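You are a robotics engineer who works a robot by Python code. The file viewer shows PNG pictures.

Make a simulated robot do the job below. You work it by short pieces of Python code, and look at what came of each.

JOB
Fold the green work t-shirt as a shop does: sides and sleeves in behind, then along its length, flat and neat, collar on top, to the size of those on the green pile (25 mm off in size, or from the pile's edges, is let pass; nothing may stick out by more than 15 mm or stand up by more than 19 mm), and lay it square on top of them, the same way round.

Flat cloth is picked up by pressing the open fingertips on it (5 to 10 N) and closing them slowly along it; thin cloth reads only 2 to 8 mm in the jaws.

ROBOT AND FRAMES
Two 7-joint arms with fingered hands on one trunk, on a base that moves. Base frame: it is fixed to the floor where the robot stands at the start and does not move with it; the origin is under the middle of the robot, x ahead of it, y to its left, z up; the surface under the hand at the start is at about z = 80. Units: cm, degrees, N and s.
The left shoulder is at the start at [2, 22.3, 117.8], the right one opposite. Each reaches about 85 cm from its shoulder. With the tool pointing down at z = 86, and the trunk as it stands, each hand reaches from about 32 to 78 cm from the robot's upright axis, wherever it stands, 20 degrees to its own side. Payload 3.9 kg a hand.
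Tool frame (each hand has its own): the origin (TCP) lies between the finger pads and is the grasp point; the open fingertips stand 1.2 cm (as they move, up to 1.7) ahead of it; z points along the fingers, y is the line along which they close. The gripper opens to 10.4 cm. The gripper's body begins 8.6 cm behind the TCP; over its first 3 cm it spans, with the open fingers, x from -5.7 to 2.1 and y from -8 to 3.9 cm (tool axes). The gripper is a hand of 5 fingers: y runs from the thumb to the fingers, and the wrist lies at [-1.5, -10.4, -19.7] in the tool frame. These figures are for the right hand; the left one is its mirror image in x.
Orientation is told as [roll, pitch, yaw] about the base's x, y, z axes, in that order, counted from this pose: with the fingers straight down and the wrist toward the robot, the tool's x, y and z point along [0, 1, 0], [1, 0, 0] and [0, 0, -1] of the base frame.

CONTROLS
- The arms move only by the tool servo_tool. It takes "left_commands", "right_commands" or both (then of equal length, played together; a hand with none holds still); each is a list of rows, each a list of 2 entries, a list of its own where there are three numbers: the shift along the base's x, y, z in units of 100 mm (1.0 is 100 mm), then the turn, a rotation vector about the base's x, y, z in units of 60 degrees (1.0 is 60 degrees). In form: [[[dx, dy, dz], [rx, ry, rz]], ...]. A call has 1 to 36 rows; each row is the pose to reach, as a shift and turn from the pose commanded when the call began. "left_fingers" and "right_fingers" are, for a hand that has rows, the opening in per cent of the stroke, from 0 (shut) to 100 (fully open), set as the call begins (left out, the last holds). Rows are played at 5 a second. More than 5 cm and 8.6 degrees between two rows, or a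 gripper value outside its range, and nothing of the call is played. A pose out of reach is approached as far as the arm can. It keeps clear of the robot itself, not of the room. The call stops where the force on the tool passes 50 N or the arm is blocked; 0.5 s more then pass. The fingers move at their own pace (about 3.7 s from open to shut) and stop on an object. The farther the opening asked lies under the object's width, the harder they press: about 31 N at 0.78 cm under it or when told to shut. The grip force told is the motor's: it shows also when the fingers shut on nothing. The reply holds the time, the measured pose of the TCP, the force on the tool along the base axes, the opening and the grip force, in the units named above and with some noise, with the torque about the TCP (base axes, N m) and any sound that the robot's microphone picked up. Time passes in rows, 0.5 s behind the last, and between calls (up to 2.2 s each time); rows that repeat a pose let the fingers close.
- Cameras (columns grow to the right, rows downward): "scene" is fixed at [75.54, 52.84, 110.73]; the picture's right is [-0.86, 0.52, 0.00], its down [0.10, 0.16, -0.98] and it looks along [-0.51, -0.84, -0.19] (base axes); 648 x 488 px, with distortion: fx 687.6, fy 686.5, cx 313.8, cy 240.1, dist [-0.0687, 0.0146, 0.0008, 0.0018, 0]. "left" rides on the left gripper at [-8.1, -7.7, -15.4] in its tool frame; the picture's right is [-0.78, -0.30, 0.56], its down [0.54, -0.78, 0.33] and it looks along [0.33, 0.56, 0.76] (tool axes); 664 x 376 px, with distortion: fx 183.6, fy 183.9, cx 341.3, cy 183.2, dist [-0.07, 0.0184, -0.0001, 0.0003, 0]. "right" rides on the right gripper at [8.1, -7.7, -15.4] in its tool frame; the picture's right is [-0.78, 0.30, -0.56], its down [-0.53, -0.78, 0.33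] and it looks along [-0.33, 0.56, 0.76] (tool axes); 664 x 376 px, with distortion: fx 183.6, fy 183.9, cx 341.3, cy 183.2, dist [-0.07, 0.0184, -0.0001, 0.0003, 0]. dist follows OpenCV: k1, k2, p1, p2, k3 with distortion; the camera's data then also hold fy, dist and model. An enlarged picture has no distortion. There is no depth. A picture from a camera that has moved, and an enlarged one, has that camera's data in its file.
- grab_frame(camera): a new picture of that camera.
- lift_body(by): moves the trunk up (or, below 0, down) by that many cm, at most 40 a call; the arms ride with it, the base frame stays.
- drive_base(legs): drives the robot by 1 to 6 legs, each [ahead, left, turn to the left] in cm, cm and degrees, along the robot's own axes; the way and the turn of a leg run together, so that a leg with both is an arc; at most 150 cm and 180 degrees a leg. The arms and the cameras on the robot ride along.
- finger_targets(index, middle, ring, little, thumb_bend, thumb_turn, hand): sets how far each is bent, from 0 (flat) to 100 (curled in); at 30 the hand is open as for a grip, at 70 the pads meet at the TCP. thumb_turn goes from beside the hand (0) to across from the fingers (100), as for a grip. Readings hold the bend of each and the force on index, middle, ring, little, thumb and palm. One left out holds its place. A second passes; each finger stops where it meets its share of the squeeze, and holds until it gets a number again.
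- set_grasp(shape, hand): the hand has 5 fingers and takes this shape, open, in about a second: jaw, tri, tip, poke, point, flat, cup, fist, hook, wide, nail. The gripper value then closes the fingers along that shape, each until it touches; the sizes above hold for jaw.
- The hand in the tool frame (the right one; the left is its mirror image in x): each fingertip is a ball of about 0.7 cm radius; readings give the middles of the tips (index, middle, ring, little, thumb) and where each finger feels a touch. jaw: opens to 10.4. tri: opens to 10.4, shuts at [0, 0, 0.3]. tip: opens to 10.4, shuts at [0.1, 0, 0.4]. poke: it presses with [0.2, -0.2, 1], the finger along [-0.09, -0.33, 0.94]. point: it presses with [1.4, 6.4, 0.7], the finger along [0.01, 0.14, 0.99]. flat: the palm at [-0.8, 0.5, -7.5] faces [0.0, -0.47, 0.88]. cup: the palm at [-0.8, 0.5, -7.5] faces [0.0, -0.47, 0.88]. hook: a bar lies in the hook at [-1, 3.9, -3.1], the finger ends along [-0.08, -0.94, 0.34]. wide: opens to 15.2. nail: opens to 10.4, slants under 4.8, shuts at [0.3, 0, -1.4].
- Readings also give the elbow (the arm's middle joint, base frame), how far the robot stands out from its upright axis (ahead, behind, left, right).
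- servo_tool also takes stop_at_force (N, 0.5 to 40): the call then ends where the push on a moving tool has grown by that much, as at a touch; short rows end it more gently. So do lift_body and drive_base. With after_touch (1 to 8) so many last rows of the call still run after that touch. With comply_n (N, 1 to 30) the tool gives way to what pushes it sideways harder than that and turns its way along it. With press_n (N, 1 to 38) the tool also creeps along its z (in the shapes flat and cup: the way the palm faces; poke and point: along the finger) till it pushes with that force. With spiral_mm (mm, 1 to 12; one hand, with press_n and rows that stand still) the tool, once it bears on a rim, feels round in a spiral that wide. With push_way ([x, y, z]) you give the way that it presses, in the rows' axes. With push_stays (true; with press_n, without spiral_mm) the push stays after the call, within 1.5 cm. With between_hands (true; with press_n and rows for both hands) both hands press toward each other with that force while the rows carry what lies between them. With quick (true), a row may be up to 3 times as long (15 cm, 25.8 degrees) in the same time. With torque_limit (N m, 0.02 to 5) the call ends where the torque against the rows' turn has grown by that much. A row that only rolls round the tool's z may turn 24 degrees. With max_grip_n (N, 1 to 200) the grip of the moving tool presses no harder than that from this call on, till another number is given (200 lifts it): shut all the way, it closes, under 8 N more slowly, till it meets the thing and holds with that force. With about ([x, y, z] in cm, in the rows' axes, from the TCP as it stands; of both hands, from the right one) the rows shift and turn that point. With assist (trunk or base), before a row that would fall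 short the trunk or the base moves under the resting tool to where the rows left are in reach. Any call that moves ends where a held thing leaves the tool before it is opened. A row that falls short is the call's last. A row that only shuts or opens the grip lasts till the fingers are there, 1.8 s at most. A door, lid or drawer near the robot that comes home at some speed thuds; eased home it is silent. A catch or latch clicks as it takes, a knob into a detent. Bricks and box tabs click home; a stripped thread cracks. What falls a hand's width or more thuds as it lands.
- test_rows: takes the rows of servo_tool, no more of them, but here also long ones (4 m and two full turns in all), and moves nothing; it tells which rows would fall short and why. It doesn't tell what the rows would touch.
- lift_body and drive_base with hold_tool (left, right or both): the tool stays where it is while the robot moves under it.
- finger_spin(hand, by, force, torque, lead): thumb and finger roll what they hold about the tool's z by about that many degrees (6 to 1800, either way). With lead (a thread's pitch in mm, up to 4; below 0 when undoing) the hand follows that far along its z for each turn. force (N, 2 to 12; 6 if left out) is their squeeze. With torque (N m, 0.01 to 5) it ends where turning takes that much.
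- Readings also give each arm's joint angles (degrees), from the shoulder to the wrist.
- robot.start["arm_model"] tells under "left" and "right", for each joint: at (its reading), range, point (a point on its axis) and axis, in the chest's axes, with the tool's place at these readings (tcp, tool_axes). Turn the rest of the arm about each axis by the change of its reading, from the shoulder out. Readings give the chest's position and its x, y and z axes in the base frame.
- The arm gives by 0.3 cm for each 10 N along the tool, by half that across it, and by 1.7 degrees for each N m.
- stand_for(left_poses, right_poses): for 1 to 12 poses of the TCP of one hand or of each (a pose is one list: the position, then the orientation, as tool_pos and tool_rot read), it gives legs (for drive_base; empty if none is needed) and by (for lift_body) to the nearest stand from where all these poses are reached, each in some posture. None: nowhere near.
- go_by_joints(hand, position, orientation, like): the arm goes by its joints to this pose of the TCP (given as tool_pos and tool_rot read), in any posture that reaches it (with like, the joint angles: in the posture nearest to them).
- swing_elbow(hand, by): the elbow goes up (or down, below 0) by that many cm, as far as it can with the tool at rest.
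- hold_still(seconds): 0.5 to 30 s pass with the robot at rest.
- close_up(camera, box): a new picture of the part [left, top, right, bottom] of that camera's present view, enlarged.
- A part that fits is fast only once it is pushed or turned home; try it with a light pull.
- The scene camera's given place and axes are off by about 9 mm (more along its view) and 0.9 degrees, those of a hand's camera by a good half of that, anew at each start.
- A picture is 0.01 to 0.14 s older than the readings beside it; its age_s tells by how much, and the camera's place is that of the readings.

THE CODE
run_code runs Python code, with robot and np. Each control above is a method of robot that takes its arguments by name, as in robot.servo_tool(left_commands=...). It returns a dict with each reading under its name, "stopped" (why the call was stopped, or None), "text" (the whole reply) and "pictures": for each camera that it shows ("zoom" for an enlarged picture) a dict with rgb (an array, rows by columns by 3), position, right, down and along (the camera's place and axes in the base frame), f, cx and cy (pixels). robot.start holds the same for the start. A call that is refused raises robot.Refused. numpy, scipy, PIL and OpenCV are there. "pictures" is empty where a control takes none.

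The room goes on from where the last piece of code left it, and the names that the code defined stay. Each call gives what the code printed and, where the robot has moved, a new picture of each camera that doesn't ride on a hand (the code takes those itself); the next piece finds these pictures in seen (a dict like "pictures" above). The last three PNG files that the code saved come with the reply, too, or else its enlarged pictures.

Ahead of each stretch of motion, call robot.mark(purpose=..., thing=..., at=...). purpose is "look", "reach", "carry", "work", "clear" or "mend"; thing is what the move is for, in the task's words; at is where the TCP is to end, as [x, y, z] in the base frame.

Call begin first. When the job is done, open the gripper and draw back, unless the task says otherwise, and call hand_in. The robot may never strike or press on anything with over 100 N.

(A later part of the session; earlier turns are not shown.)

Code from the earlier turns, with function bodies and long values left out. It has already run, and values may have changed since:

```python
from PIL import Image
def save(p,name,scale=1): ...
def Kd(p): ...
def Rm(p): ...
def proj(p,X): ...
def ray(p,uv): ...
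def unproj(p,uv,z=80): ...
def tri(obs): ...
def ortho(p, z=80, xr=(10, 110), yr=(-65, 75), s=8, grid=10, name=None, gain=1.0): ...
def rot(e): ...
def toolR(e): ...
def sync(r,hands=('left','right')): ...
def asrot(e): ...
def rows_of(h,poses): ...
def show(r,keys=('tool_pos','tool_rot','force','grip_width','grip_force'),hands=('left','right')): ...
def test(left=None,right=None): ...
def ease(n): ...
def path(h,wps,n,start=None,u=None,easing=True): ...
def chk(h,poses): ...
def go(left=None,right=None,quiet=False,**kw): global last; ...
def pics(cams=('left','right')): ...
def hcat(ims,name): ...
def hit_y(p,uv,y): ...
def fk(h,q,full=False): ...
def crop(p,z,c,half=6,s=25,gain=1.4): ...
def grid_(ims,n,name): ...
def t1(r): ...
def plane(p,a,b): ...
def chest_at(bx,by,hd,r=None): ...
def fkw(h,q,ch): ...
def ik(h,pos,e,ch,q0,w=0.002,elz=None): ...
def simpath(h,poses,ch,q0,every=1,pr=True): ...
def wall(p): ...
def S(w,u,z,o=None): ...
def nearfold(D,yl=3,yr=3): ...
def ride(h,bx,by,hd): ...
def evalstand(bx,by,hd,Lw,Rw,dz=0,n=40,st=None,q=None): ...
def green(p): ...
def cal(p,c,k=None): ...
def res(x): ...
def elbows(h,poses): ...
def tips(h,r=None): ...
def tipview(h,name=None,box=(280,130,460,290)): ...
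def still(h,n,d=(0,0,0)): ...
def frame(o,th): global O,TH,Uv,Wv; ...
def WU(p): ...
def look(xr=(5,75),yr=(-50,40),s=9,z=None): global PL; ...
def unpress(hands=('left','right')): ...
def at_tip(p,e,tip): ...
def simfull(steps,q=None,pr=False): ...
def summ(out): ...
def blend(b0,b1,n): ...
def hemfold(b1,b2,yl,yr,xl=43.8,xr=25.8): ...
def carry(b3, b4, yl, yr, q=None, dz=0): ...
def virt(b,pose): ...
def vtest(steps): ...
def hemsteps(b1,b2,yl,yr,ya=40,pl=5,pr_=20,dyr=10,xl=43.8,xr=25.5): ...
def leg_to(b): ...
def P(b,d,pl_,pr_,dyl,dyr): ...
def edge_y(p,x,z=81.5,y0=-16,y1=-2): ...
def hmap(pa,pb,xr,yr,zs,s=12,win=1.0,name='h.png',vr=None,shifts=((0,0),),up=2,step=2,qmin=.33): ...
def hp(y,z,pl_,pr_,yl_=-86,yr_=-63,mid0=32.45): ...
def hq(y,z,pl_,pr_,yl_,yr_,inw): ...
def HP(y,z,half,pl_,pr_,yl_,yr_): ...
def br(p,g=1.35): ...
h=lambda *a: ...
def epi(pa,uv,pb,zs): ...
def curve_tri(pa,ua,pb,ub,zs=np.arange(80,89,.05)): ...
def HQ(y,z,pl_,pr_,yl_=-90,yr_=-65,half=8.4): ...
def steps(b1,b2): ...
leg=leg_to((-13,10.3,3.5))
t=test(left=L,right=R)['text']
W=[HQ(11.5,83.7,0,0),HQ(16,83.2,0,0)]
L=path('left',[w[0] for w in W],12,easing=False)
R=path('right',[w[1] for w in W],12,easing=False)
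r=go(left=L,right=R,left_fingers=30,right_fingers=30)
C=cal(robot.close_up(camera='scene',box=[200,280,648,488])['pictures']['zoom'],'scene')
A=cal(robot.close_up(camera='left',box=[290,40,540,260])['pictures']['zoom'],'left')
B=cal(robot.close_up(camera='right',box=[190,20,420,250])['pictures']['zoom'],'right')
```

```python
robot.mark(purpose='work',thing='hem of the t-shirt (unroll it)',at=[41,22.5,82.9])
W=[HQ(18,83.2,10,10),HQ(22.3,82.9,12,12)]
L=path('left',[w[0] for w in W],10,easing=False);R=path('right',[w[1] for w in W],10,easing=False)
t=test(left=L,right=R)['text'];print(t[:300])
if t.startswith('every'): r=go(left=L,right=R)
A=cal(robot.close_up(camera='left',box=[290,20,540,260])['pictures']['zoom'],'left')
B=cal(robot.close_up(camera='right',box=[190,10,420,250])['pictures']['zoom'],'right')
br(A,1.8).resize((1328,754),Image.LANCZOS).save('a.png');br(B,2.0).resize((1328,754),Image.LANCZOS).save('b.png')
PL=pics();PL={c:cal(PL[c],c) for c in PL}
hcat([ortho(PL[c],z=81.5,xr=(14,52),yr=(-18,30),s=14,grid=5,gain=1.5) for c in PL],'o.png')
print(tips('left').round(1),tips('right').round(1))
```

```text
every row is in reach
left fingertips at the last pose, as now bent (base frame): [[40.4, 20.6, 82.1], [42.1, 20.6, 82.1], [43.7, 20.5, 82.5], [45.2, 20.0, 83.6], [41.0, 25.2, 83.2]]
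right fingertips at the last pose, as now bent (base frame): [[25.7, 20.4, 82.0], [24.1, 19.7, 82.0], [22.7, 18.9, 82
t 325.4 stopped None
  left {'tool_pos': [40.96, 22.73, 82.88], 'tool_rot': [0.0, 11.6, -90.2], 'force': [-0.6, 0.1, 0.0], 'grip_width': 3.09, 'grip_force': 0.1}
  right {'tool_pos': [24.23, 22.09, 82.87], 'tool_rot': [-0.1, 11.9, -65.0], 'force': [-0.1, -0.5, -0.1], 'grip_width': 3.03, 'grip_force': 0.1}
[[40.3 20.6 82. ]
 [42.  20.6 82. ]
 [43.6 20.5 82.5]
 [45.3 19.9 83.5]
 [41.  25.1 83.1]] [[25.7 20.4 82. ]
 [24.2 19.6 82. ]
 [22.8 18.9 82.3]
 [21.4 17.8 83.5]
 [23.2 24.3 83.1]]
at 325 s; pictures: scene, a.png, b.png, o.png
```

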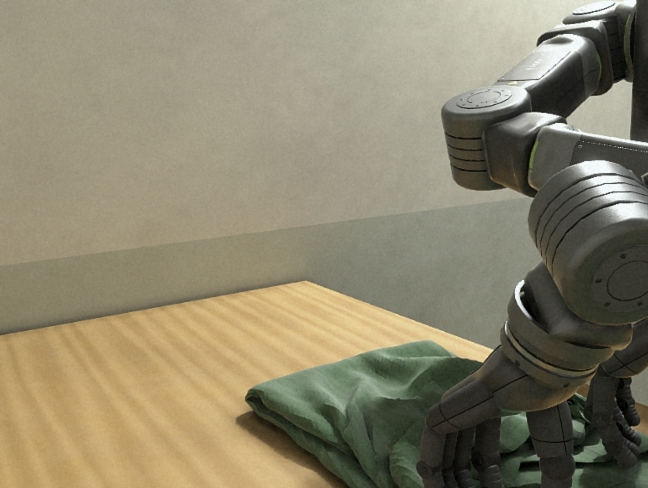

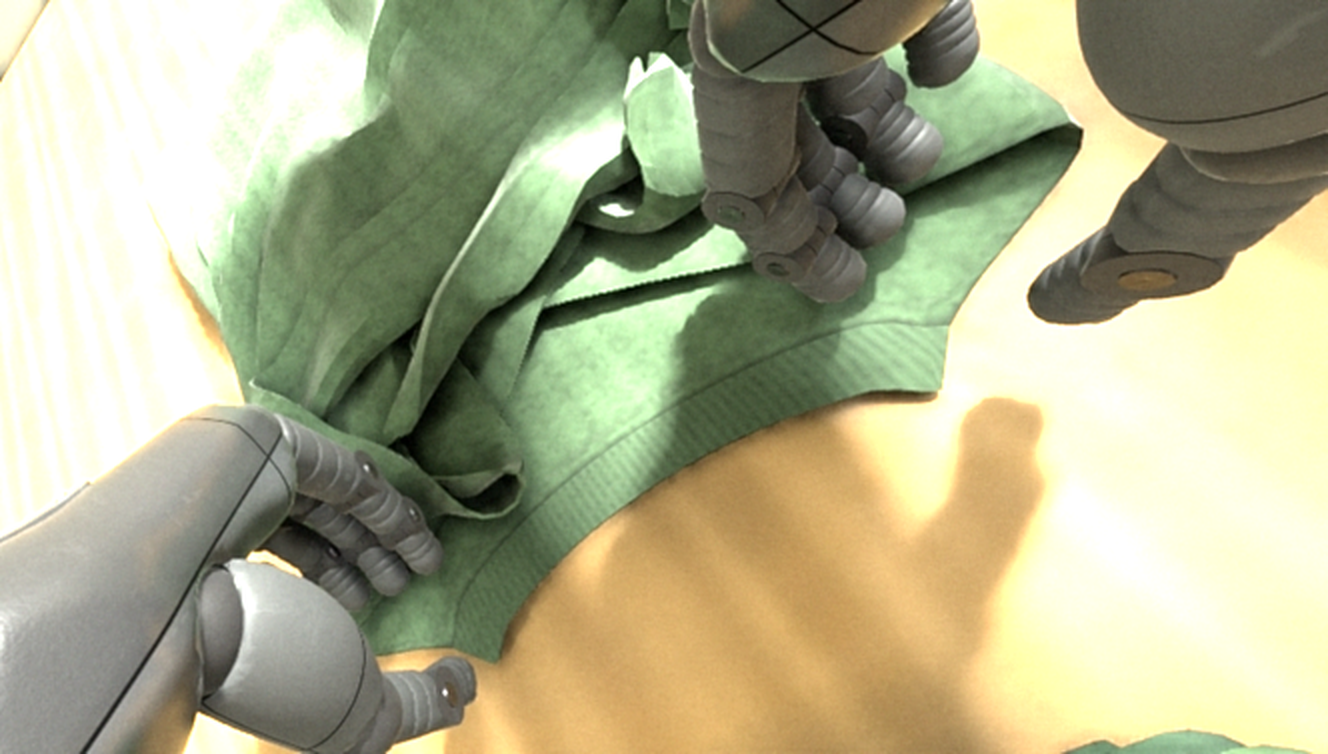

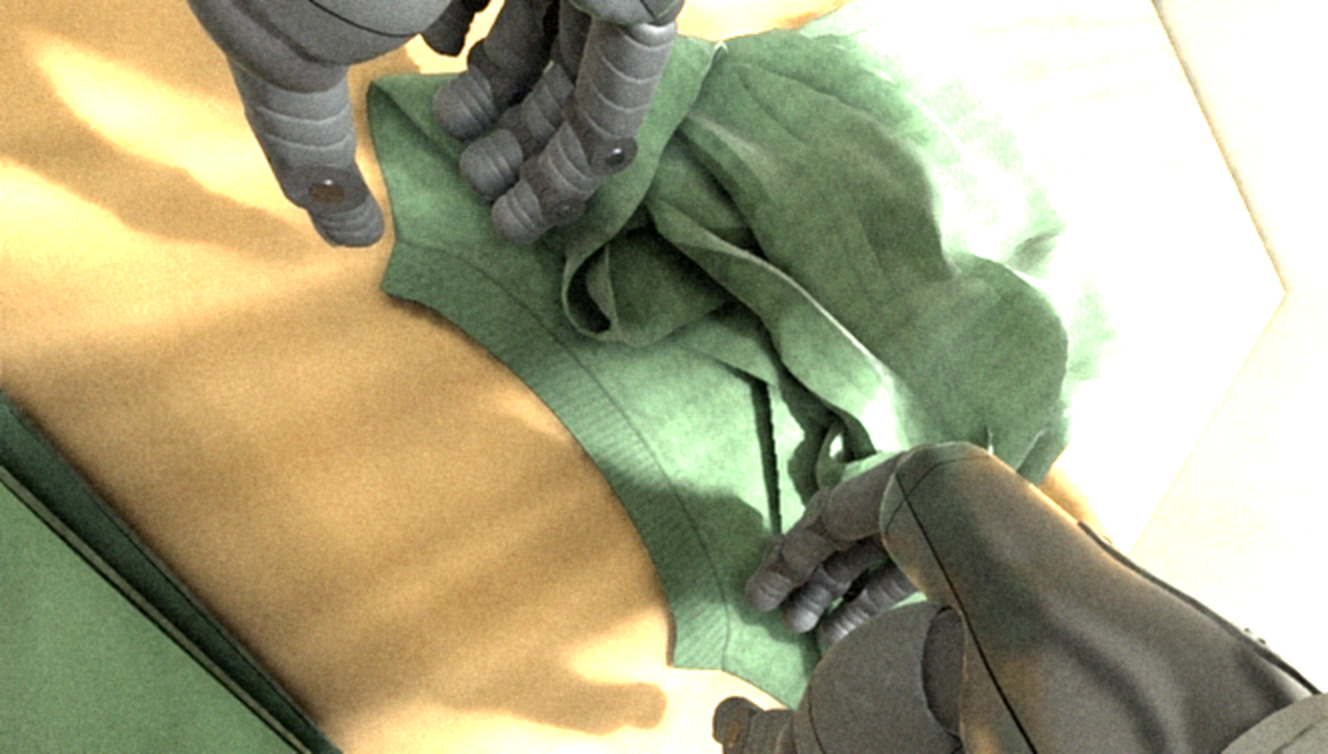

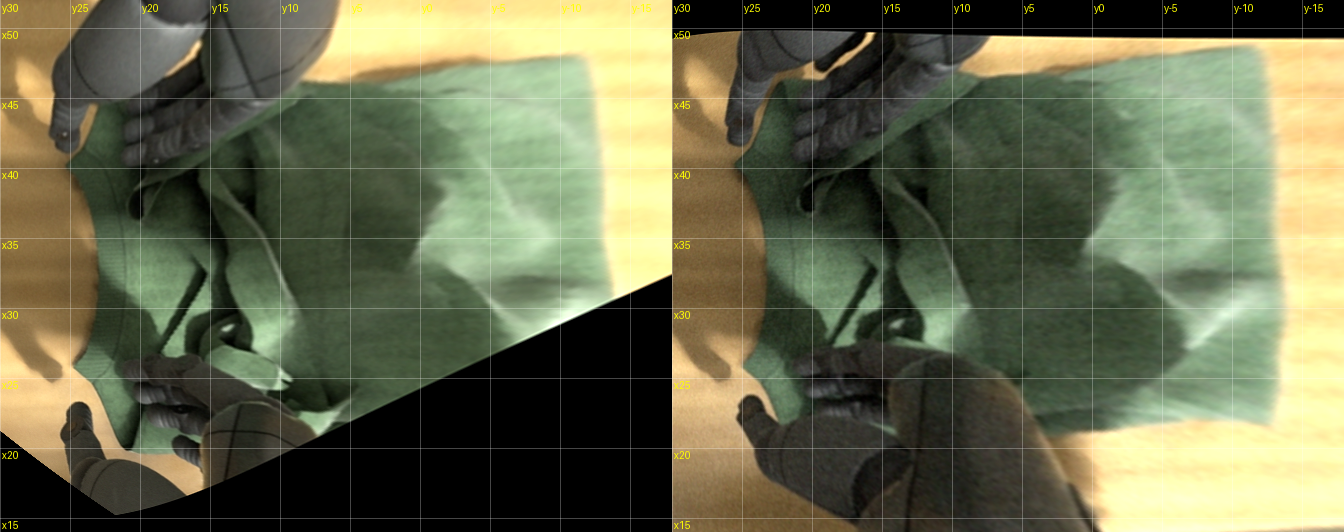

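```python
robot.mark(purpose='mend',thing='curled hem of the t-shirt',at=[44,20,93])
L=path('left',[((41.2,24.2,86),[0,8,-90]),((45,21,93),[0,0,-85])],9)
R=path('right',[((24.3,23.6,86),[0,10,-65]),((23,17,93),[0,8,-50])],9)
t=test(left=L,right=R)['text'];print(t[:300])
if t.startswith('every'): r=go(left=L,right=R)
A=cal(robot.close_up(camera='left',box=[290,20,560,280])['pictures']['zoom'],'left')
B=cal(robot.close_up(camera='right',box=[130,20,400,280])['pictures']['zoom'],'right')
br(A,1.6).resize((1328,754),Image.LANCZOS).save('a.png');br(B,1.8).resize((1328,754),Image.LANCZOS).save('b.png')
C=cal(robot.close_up(camera='scene',box=[330,320,648,488])['pictures']['zoom'],'scene')
br(C,1.7).resize((1296,976),Image.LANCZOS).save('c.png')
```

```text
every row is in reach
left fingertips at the last pose, as now bent (base frame): [[44.5, 19.0, 92.7], [46.2, 19.0, 92.7], [47.8, 19.2, 93.1], [49.4, 19.0, 94.3], [44.7, 23.6, 92.8]]
right fingertips at the last pose, as now bent (base frame): [[24.8, 15.7, 92.3], [23.5, 14.6, 92.3], [22.3, 13.6, 92
t 327.7 stopped None
  left {'tool_pos': [44.94, 21.22, 92.97], 'tool_rot': [0.1, 0.0, -85.2], 'force': [-0.2, 0.2, 0.0], 'grip_width': 3.09, 'grip_force': 0.1}
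  right {'tool_pos': [22.99, 17.01, 93.03], 'tool_rot': [-0.1, 7.7, -50.1], 'force': [0.3, -0.3, 0.2], 'grip_width': 3.03, 'grip_force': 0.1}
at 328 s; pictures: scene, a.png, b.png, c.png
```

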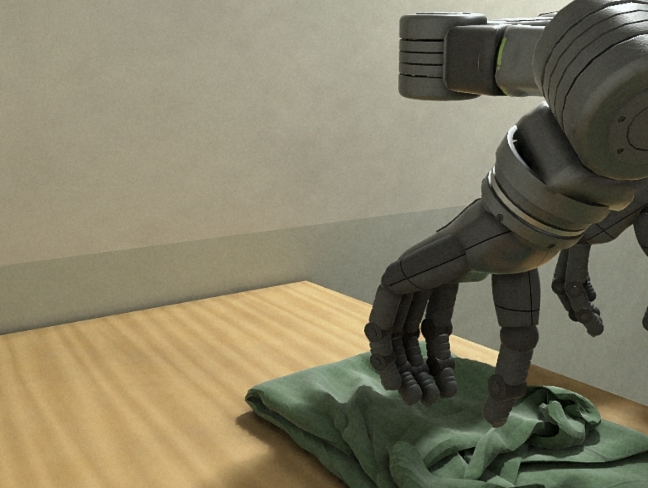

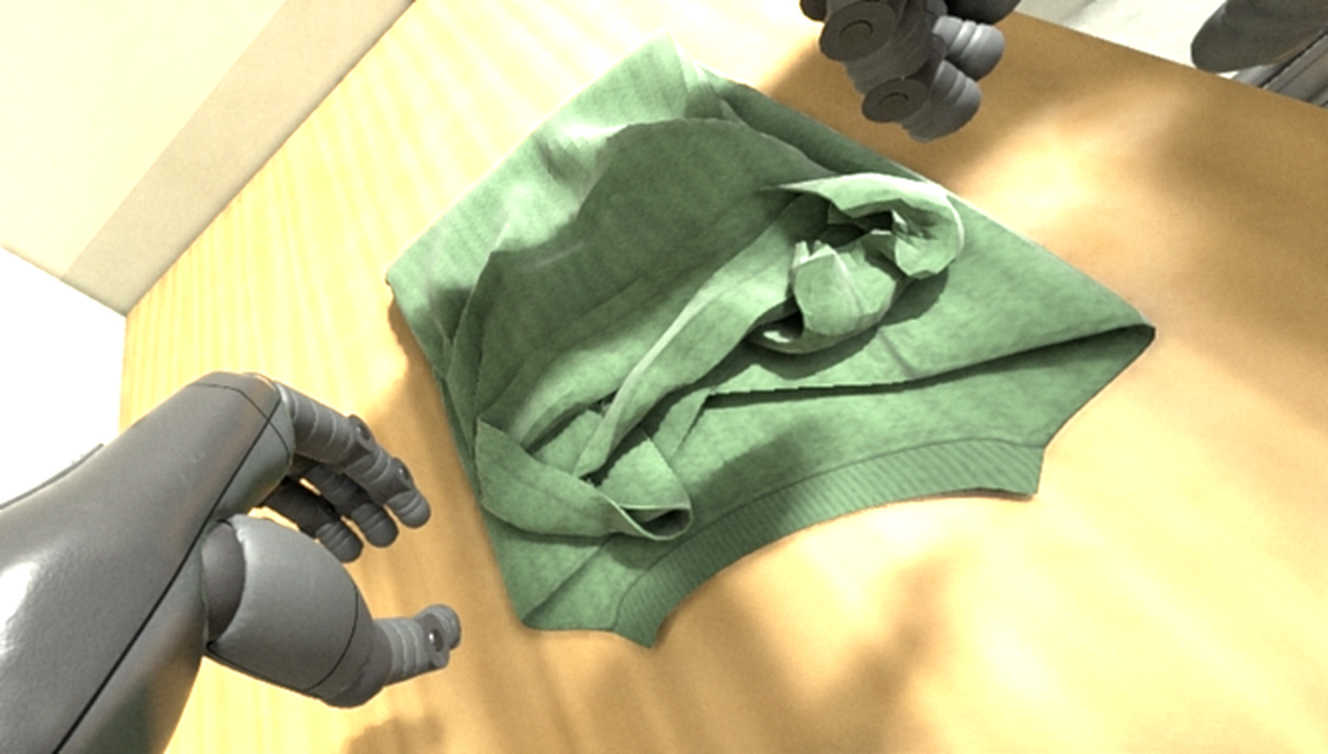

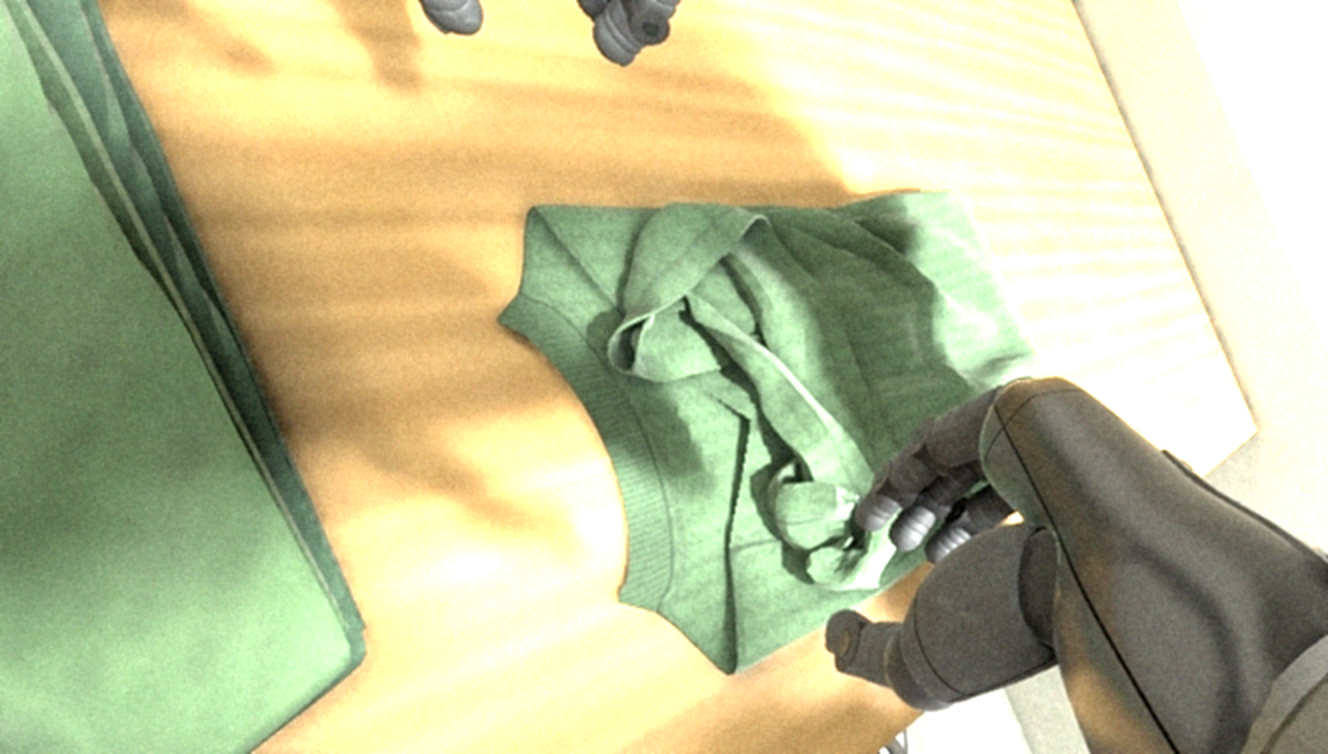

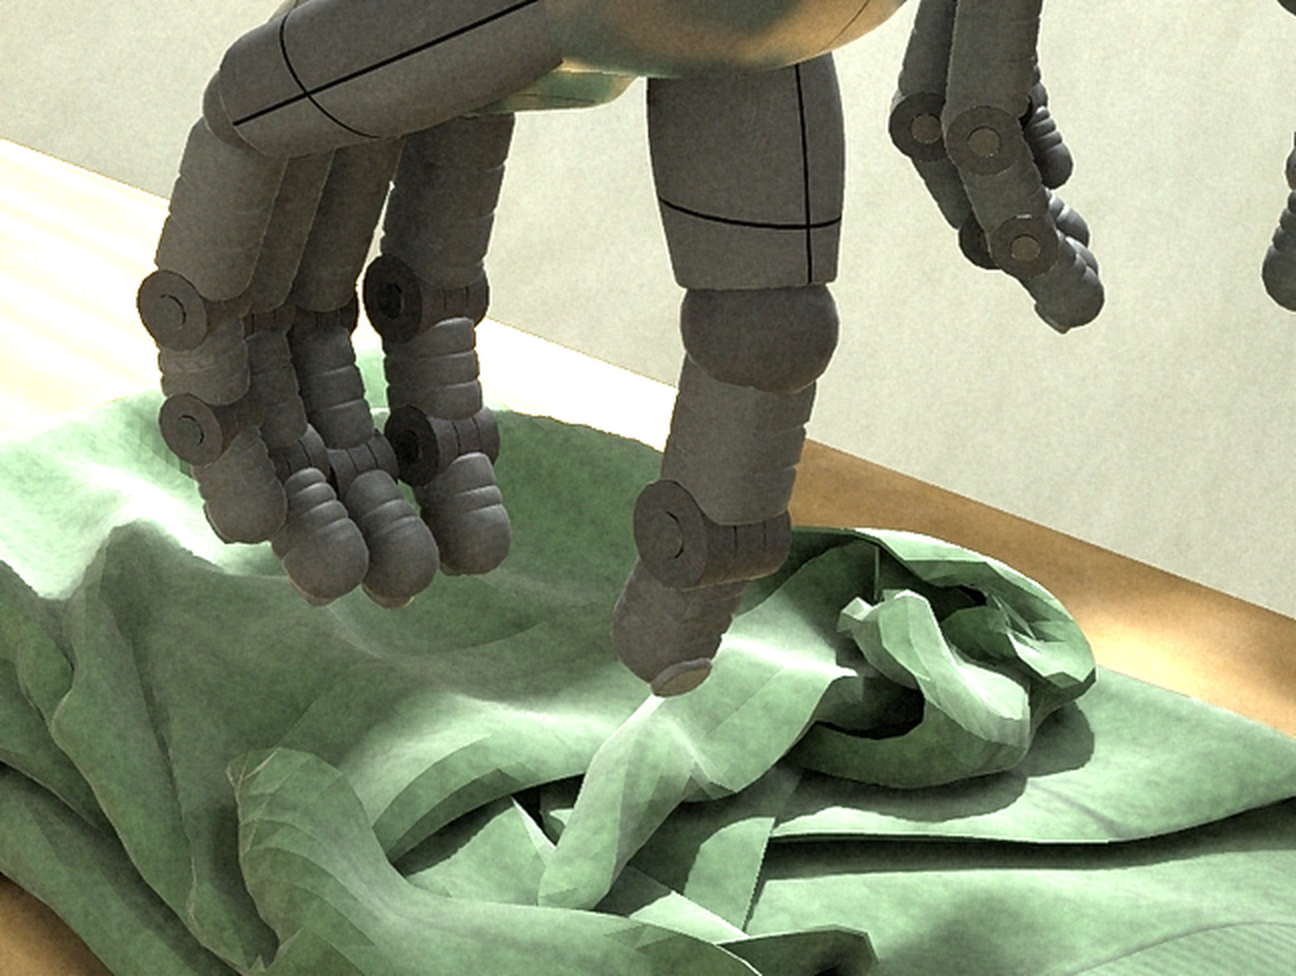

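```python
A=cal(robot.close_up(camera='left',box=[345,60,525,225])['pictures']['zoom'],'left')
B=cal(robot.close_up(camera='right',box=[215,75,385,235])['pictures']['zoom'],'right')
oa=ortho(A,z=83,xr=(18,49),yr=(0,24),s=28,grid=2,gain=1.5);ob=ortho(B,z=83,xr=(18,49),yr=(0,24),s=28,grid=2,gain=1.6)
hcat([oa,ob],'o.png')
A1=cal(robot.close_up(camera='left',box=[345,10,525,225])['pictures']['zoom'],'left')
Z,Q=hmap(A1,B,(18,49),(-14,24),np.arange(80,86.5,.15),s=10,win=1.1,up=2)
```

```text
at 328 s; pictures: o.png, h.png
```

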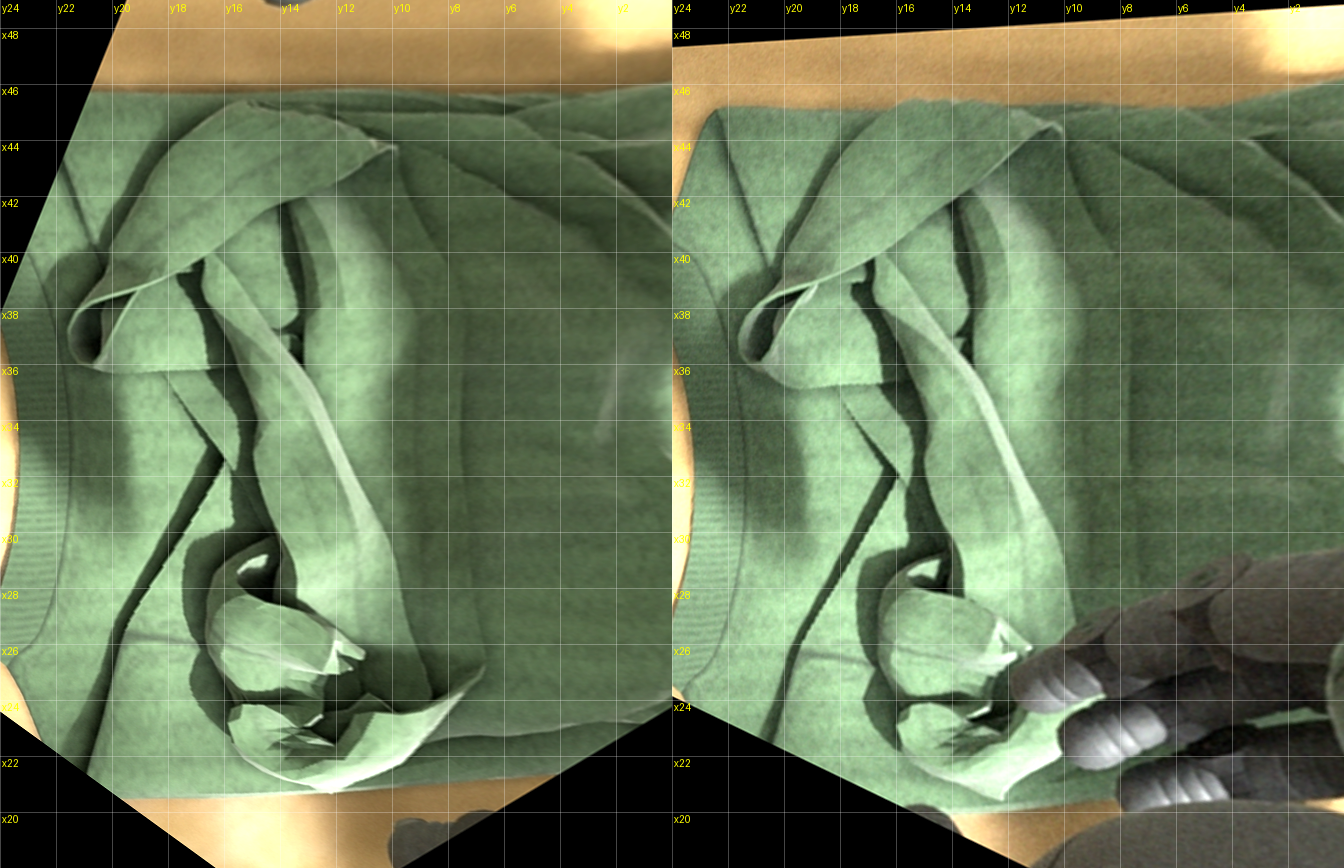

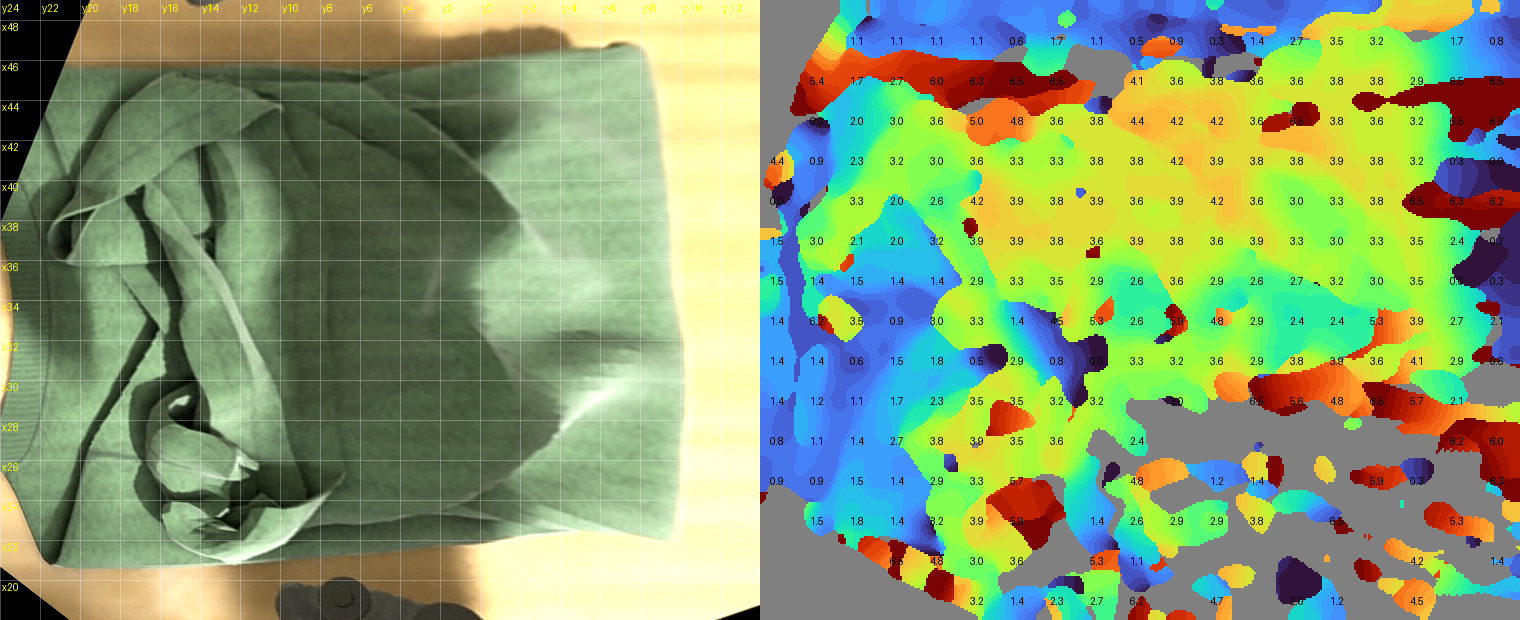

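```python
def zoom_at(h,X,half=45):
    p=cal(pics((h,))[h],h) if h!='scene' else cal(robot.grab_frame(camera='scene')['pictures']['scene'],'scene')
    u,v=proj(p,[X])[0];W,H=p['rgb'].shape[1],p['rgb'].shape[0];hw=half*W/H
    l=float(np.clip(u-hw,0,W-2*hw));t=float(np.clip(v-half,0,H-2*half))
    return cal(robot.close_up(camera=h,box=[int(l),int(t),int(l+2*hw),int(t+2*half)])['pictures']['zoom'],h)
NA=zoom_at('left',[25,11,83],32);NB=zoom_at('right',[25,11,83],32);FA=zoom_at('left',[41,15,83],36);FB=zoom_at('right',[41,15,83],36)
def vcat(ims,name):
    I=Image.new('RGB',(max(i.width for i in ims),sum(i.height for i in ims)));y=0
    for i in ims:I.paste(i,(0,y));y+=i.height
    I.save(name)
up=lambda p,g:br(p,g).resize((1328,754),Image.LANCZOS)
vcat([up(NA,1.4),up(NB,1.4)],'n.png');vcat([up(FA,1.5),up(FB,1.5)],'f.png')
```

```text
at 328 s; pictures: n.png, f.png
```

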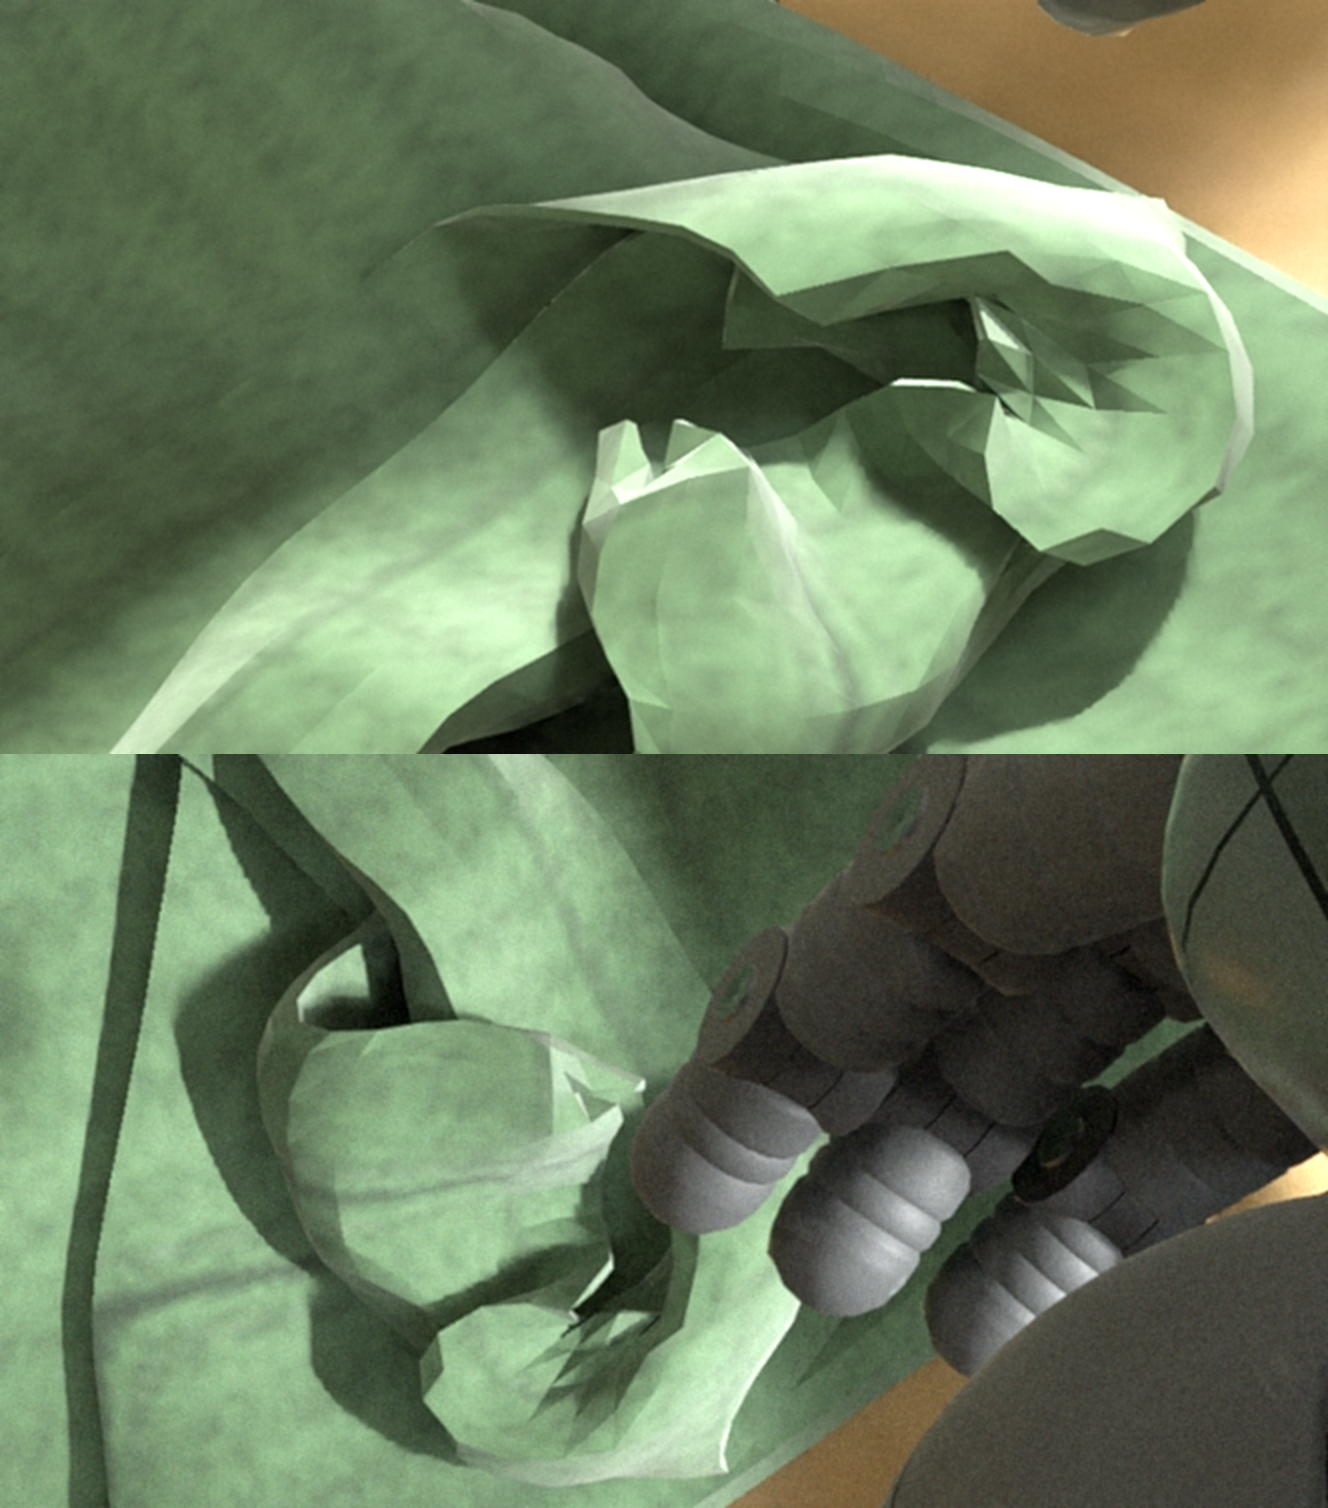

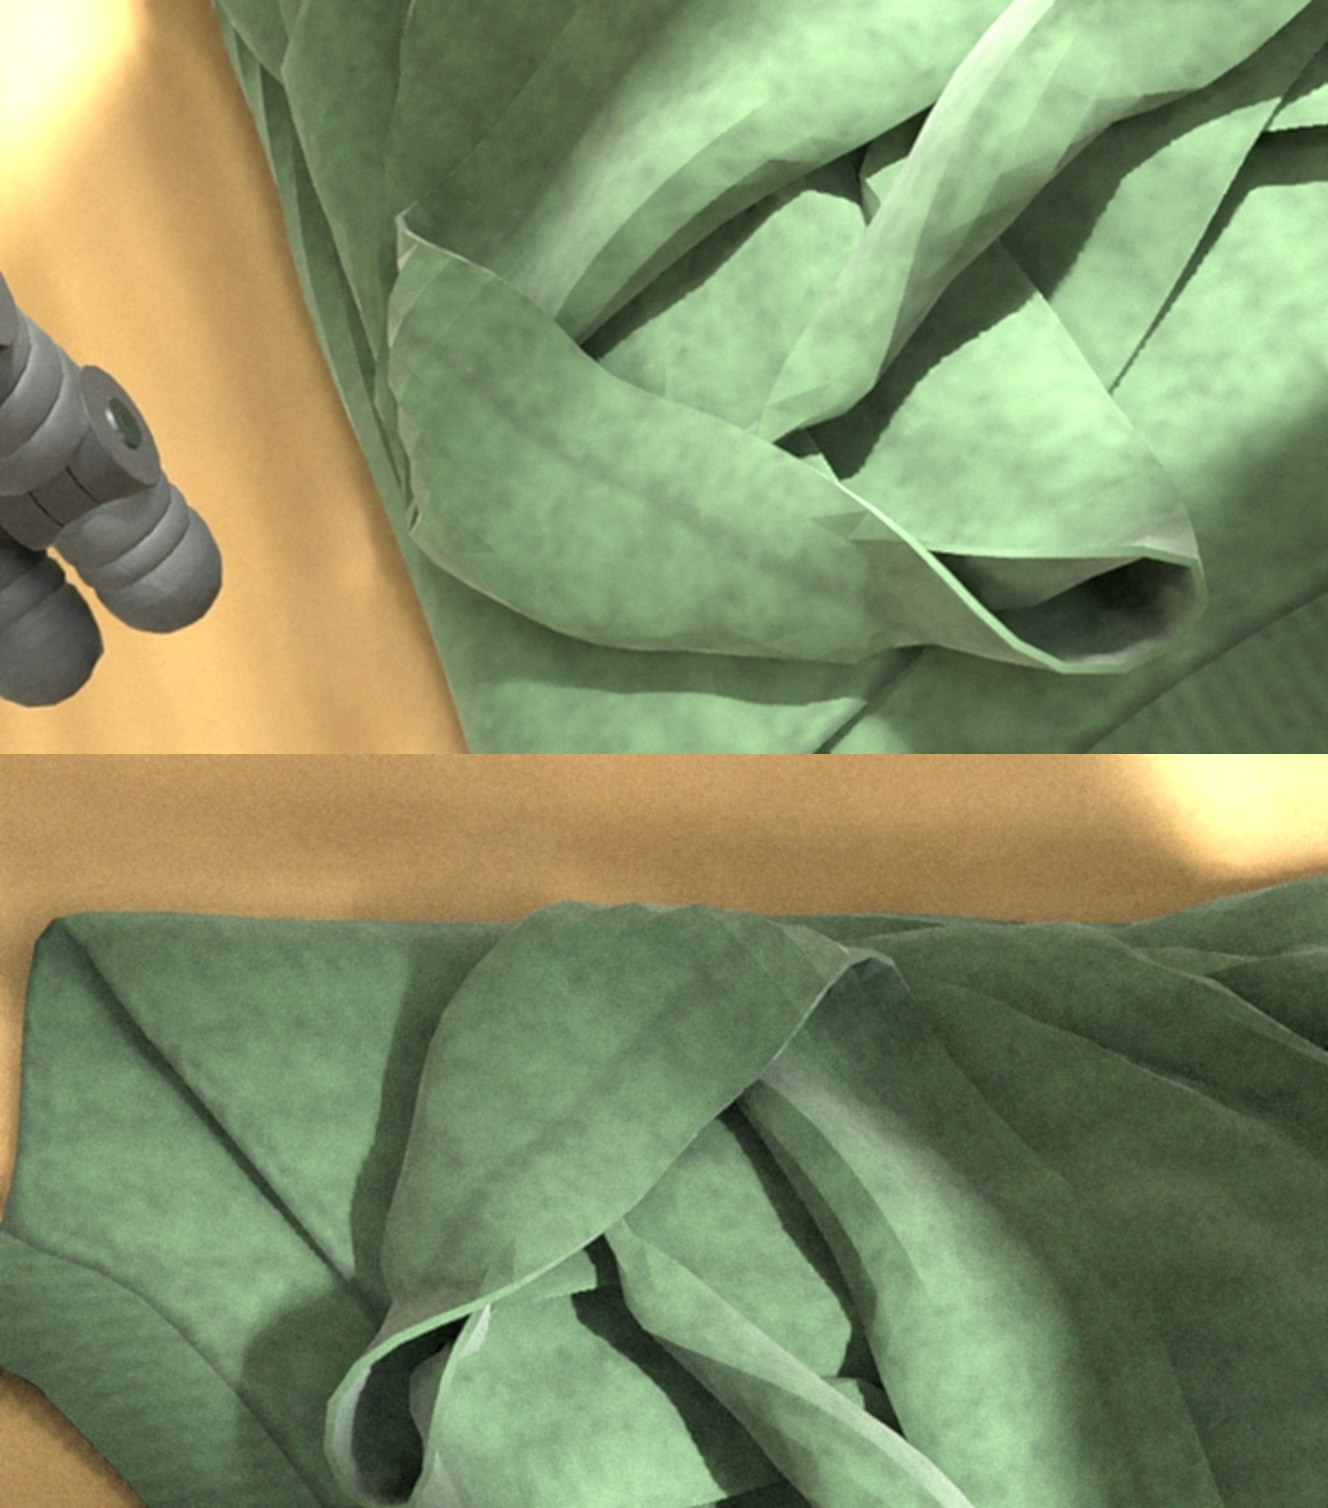

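```python
print('far wing tip',tri([(FA,h(403,218)),(FB,h(862,952-754))]))
print('far edge');curve_tri(FA,[(403,218),(450,255),(500,275),(560,320),(600,360),(680,398),(770,440),(840,482),(930,560)],FB,[(x,y-754) for x,y in [(905,990),(885,958),(855,955),(800,1025),(760,1080),(700,1135),(610,1235),(500,1297),(400,1340),(350,1375)]])
print('far outer');curve_tri(FB,[(x,y-754) for x,y in [(790,925),(700,906),(570,903),(480,965),(425,1100)]],FA,[(400,230),(390,330),(398,420),(412,535),(500,603),(620,648),(860,662)])
print('near: flap corner',tri([(NA,h(630,420)),(NB,h(645,1085-754))]), tri([(NA,h(680,420)),(NB,h(620,1108-754))]))
print('near outer corner',tri([(NA,h(1163,200)),(NB,h(725,1470-754))]))
print('near blob',tri([(NA,h(1085,563)),(NB,h(425,1350-754))]))
C=zoom_at('scene',[24,11,84],45);br(C,1.6).resize((1296,976),Image.LANCZOS).save('c.png')
for uv in [(370,275),(440,222),(520,203),(685,225),(735,250),(780,297),(890,155)]:
    print(uv,[(z,unproj(NA,[h(*uv)],z)[0][:2].round(1).tolist(),(proj(C,unproj(NA,[h(*uv)],z))[0]*2).round().astype(int).tolist()) for z in (83,84,85,86)])
```

```text
far wing tip (array([42.86496013, 11.9117064 , 85.47631316]), [0.11, 0.11])
far edge
(403, 218) [43.4 10.6 83.8] 0.1
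(450, 255) [42.6 12.5 85. ] 0.6
(500, 275) [42.  13.2 84.8] 0.7
(560, 320) [41.7 13.7 83.8] 0.5
(600, 360) [41.5 14.3 83.1] 0.4
(680, 398) [40.7 15.4 83. ] 1.0
(770, 440) [39.8 16.6 82.8] 1.2
(840, 482) [39.2 17.8 83.2] 0.8
(930, 560) [38.6 19.3 83.2] 1.1
far outer
(790, 171) [43.9 12.6 84.5] 0.5
(700, 152) [44.4 13.8 84.3] 0.5
(570, 149) [45.3 15.3 83.1] 0.3
(480, 211) [44.4 17.  82.8] 0.4
(425, 346) [42.9 18.2 81.8] 0.9
near: flap corner (array([25.80817435, 11.65800841, 83.85865715]), [0.02, 0.02]) (array([25.6501858 , 12.3256886 , 84.23993626]), [0.02, 0.02])
near outer corner (array([20.29876595, 11.86139287, 82.42190217]), [0.02, 0.02])
near blob (array([23.6267254 , 15.66592059, 82.91913451]), [0.03, 0.03])
(370, 275) [(83, [26.2, 6.8], [128, 480]), (84, [26.6, 7.7], [171, 421]), (85, [27.0, 8.5], [215, 359]), (86, [27.4, 9.4], [261, 296])]
(440, 222) [(83, [25.2, 6.7], [192, 455]), (84, [25.7, 7.6], [233, 397]), (85, [26.1, 8.4], [276, 336]), (86, [26.5, 9.3], [320, 274])]
(520, 203) [(83, [24.5, 7.2], [284, 456]), (84, [25.0, 8.0], [323, 398]), (85, [25.4, 8.9], [364, 337]), (86, [25.9, 9.7], [405, 275])]
(685, 225) [(83, [23.6, 9.0], [497, 500]), (84, [24.1, 9.7], [531, 440]), (85, [24.6, 10.5], [567, 377]), (86, [25.1, 11.3], [604, 313])]
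(735, 250) [(83, [23.4, 9.7], [568, 525]), (84, [23.9, 10.4], [601, 464]), (85, [24.5, 11.2], [635, 400]), (86, [25.0, 11.9], [670, 335])]
(780, 297) [(83, [23.5, 10.7], [645, 564]), (84, [24.0, 11.4], [676, 500]), (85, [24.5, 12.1], [708, 435]), (86, [25.0, 12.8], [742, 368])]
(890, 155) [(83, [21.8, 9.7], [690, 487]), (84, [22.3, 10.5], [720, 428]), (85, [22.9, 11.2], [750, 366]), (86, [23.5, 11.9], [782, 302])]
at 328 s; pictures: c.png
```

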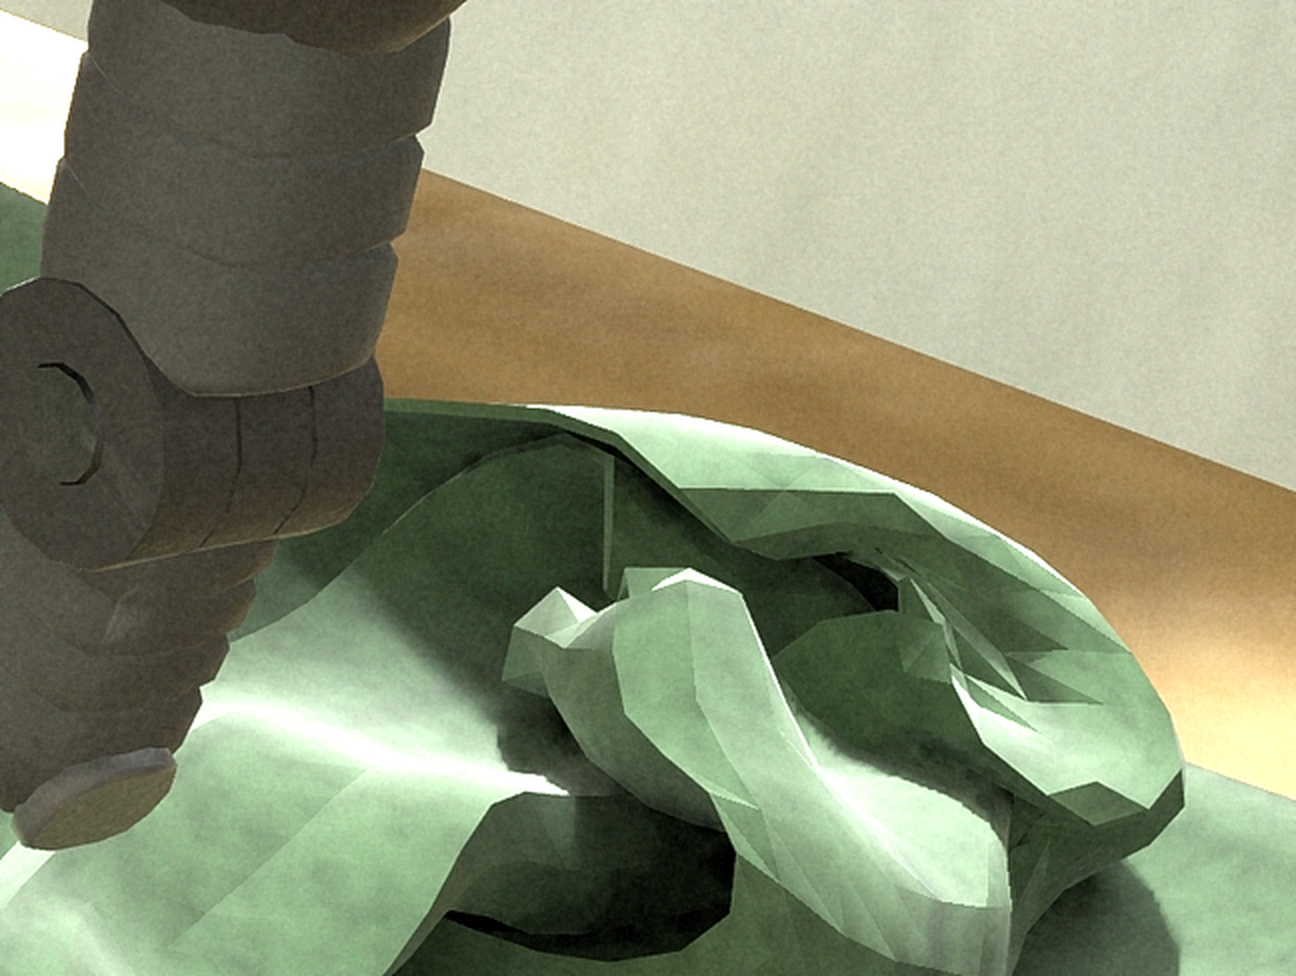

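```python
def seqs(yl,yr,yl2,yr2):
    gl=(np.array([42.9,12.4,84.9]),[0,0,yl]);gr=(np.array([24.4,9.3,84.1]),[0,0,yr])
    L=path('left',[(gl[0]+[0,0.5,4],gl[1]),gl],16);R=path('right',[(gr[0]+[0,0.5,4.5],gr[1]),gr],16)
    L2=path('left',[((43.3,15.5,87.5),[0,0,yl]),((44,20.8,83.5),[0,0,yl2])],12,start=L[-1]);R2=path('right',[((23.3,14,87),[0,0,yr]),((21.8,20,83.5),[0,0,yr2])],12,start=R[-1])
    return L,R,L2,R2
for c in [(-130,25,-115,40),(-120,15,-105,25),(-125,0,-110,10),(20,25,10,35)]:
    L,R,L2,R2=seqs(*c)
    try: print(c,test(left=L+L2,right=R+R2)['text'].split('\nleft fingertips')[0][:400])
    except Exception as e: print(c,e)
```

```text
(-130, 25, -115, 40) left hand would fall short: row 10, 11, 12, 13, 14, 15, 16, 17, 18, 19, 20, 21, 22, 23, 24, 25, 26, 27, 28 (row 10: the arm is stretched; short by 0.6 cm and 3.0 degrees; the last pose is in reach with the trunk moved by -15.0 cm; with assist the robot looks for a place from which the rows are in reach)
(-120, 15, -105, 25) left hand would fall short: row 12, 13, 14, 15, 16, 17, 18, 19, 20, 21, 22, 23 (row 12: the arm is stretched; short by 0.8 cm and 3.0 degrees; another posture of the arm reaches the last pose; with assist the robot looks for a place from which the rows are in reach)
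(-125, 0, -110, 10) left hand would fall short: row 11, 12, 13, 14, 15, 16, 17, 18, 19, 20, 21, 22, 23, 24, 25, 26, 27, 28 (row 11: the arm is stretched; short by 0.8 cm and 4.0 degrees; the last pose is in reach with the trunk moved by -15.0 cm; with assist the robot looks for a place from which the rows are in reach)
(20, 25, 10, 35) every row is in reach
at 328 s; pictures: scene
```

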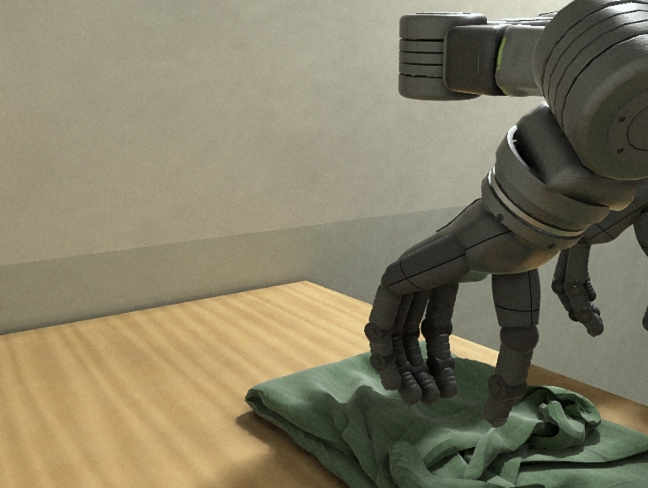

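```python
robot.mark(purpose='mend',thing='turned-back hem of the t-shirt',at=[42.9,12.3,84.9])
gl=(np.array([42.9,12.2,84.85]),[0,0,10]);gr=(np.array([24.3,9.2,84.05]),[0,0,25])
L=path('left',[(gl[0]+[0.3,1,5],[0,0,0]),gl],17);R=path('right',[(gr[0]+[0,0.8,5.5],[0,0,17]),gr],17)
t=test(left=L,right=R)['text'];print(t[:100])
if t.startswith('every'): r=go(left=L,right=R,left_fingers=40,right_fingers=40)
vcat([tipview('left',box=(240,120,440,280)).resize((1100,625),Image.LANCZOS),tipview('right',box=(260,120,460,280)).resize((1100,625),Image.LANCZOS)],'a.png')
C=cal(robot.close_up(camera='scene',box=[360,340,630,488])['pictures']['zoom'],'scene')
br(C,1.7).resize((1296,976),Image.LANCZOS).save('c.png')
```

```text
every row is in reach
left fingertips at the last pose, as now bent (base frame): [[45.1, 12.2, 84.5
t 332.3 stopped None
  left {'tool_pos': [42.89, 12.38, 84.86], 'tool_rot': [0.2, -0.1, 9.8], 'force': [-0.2, -0.1, -0.2], 'grip_width': 3.9, 'grip_force': 0.0}
  right {'tool_pos': [24.3, 9.23, 84.02], 'tool_rot': [0.0, 0.2, 24.9], 'force': [0.3, -0.4, 0.1], 'grip_width': 3.93, 'grip_force': 0.0}
at 332 s; pictures: scene, a.png, c.png
```

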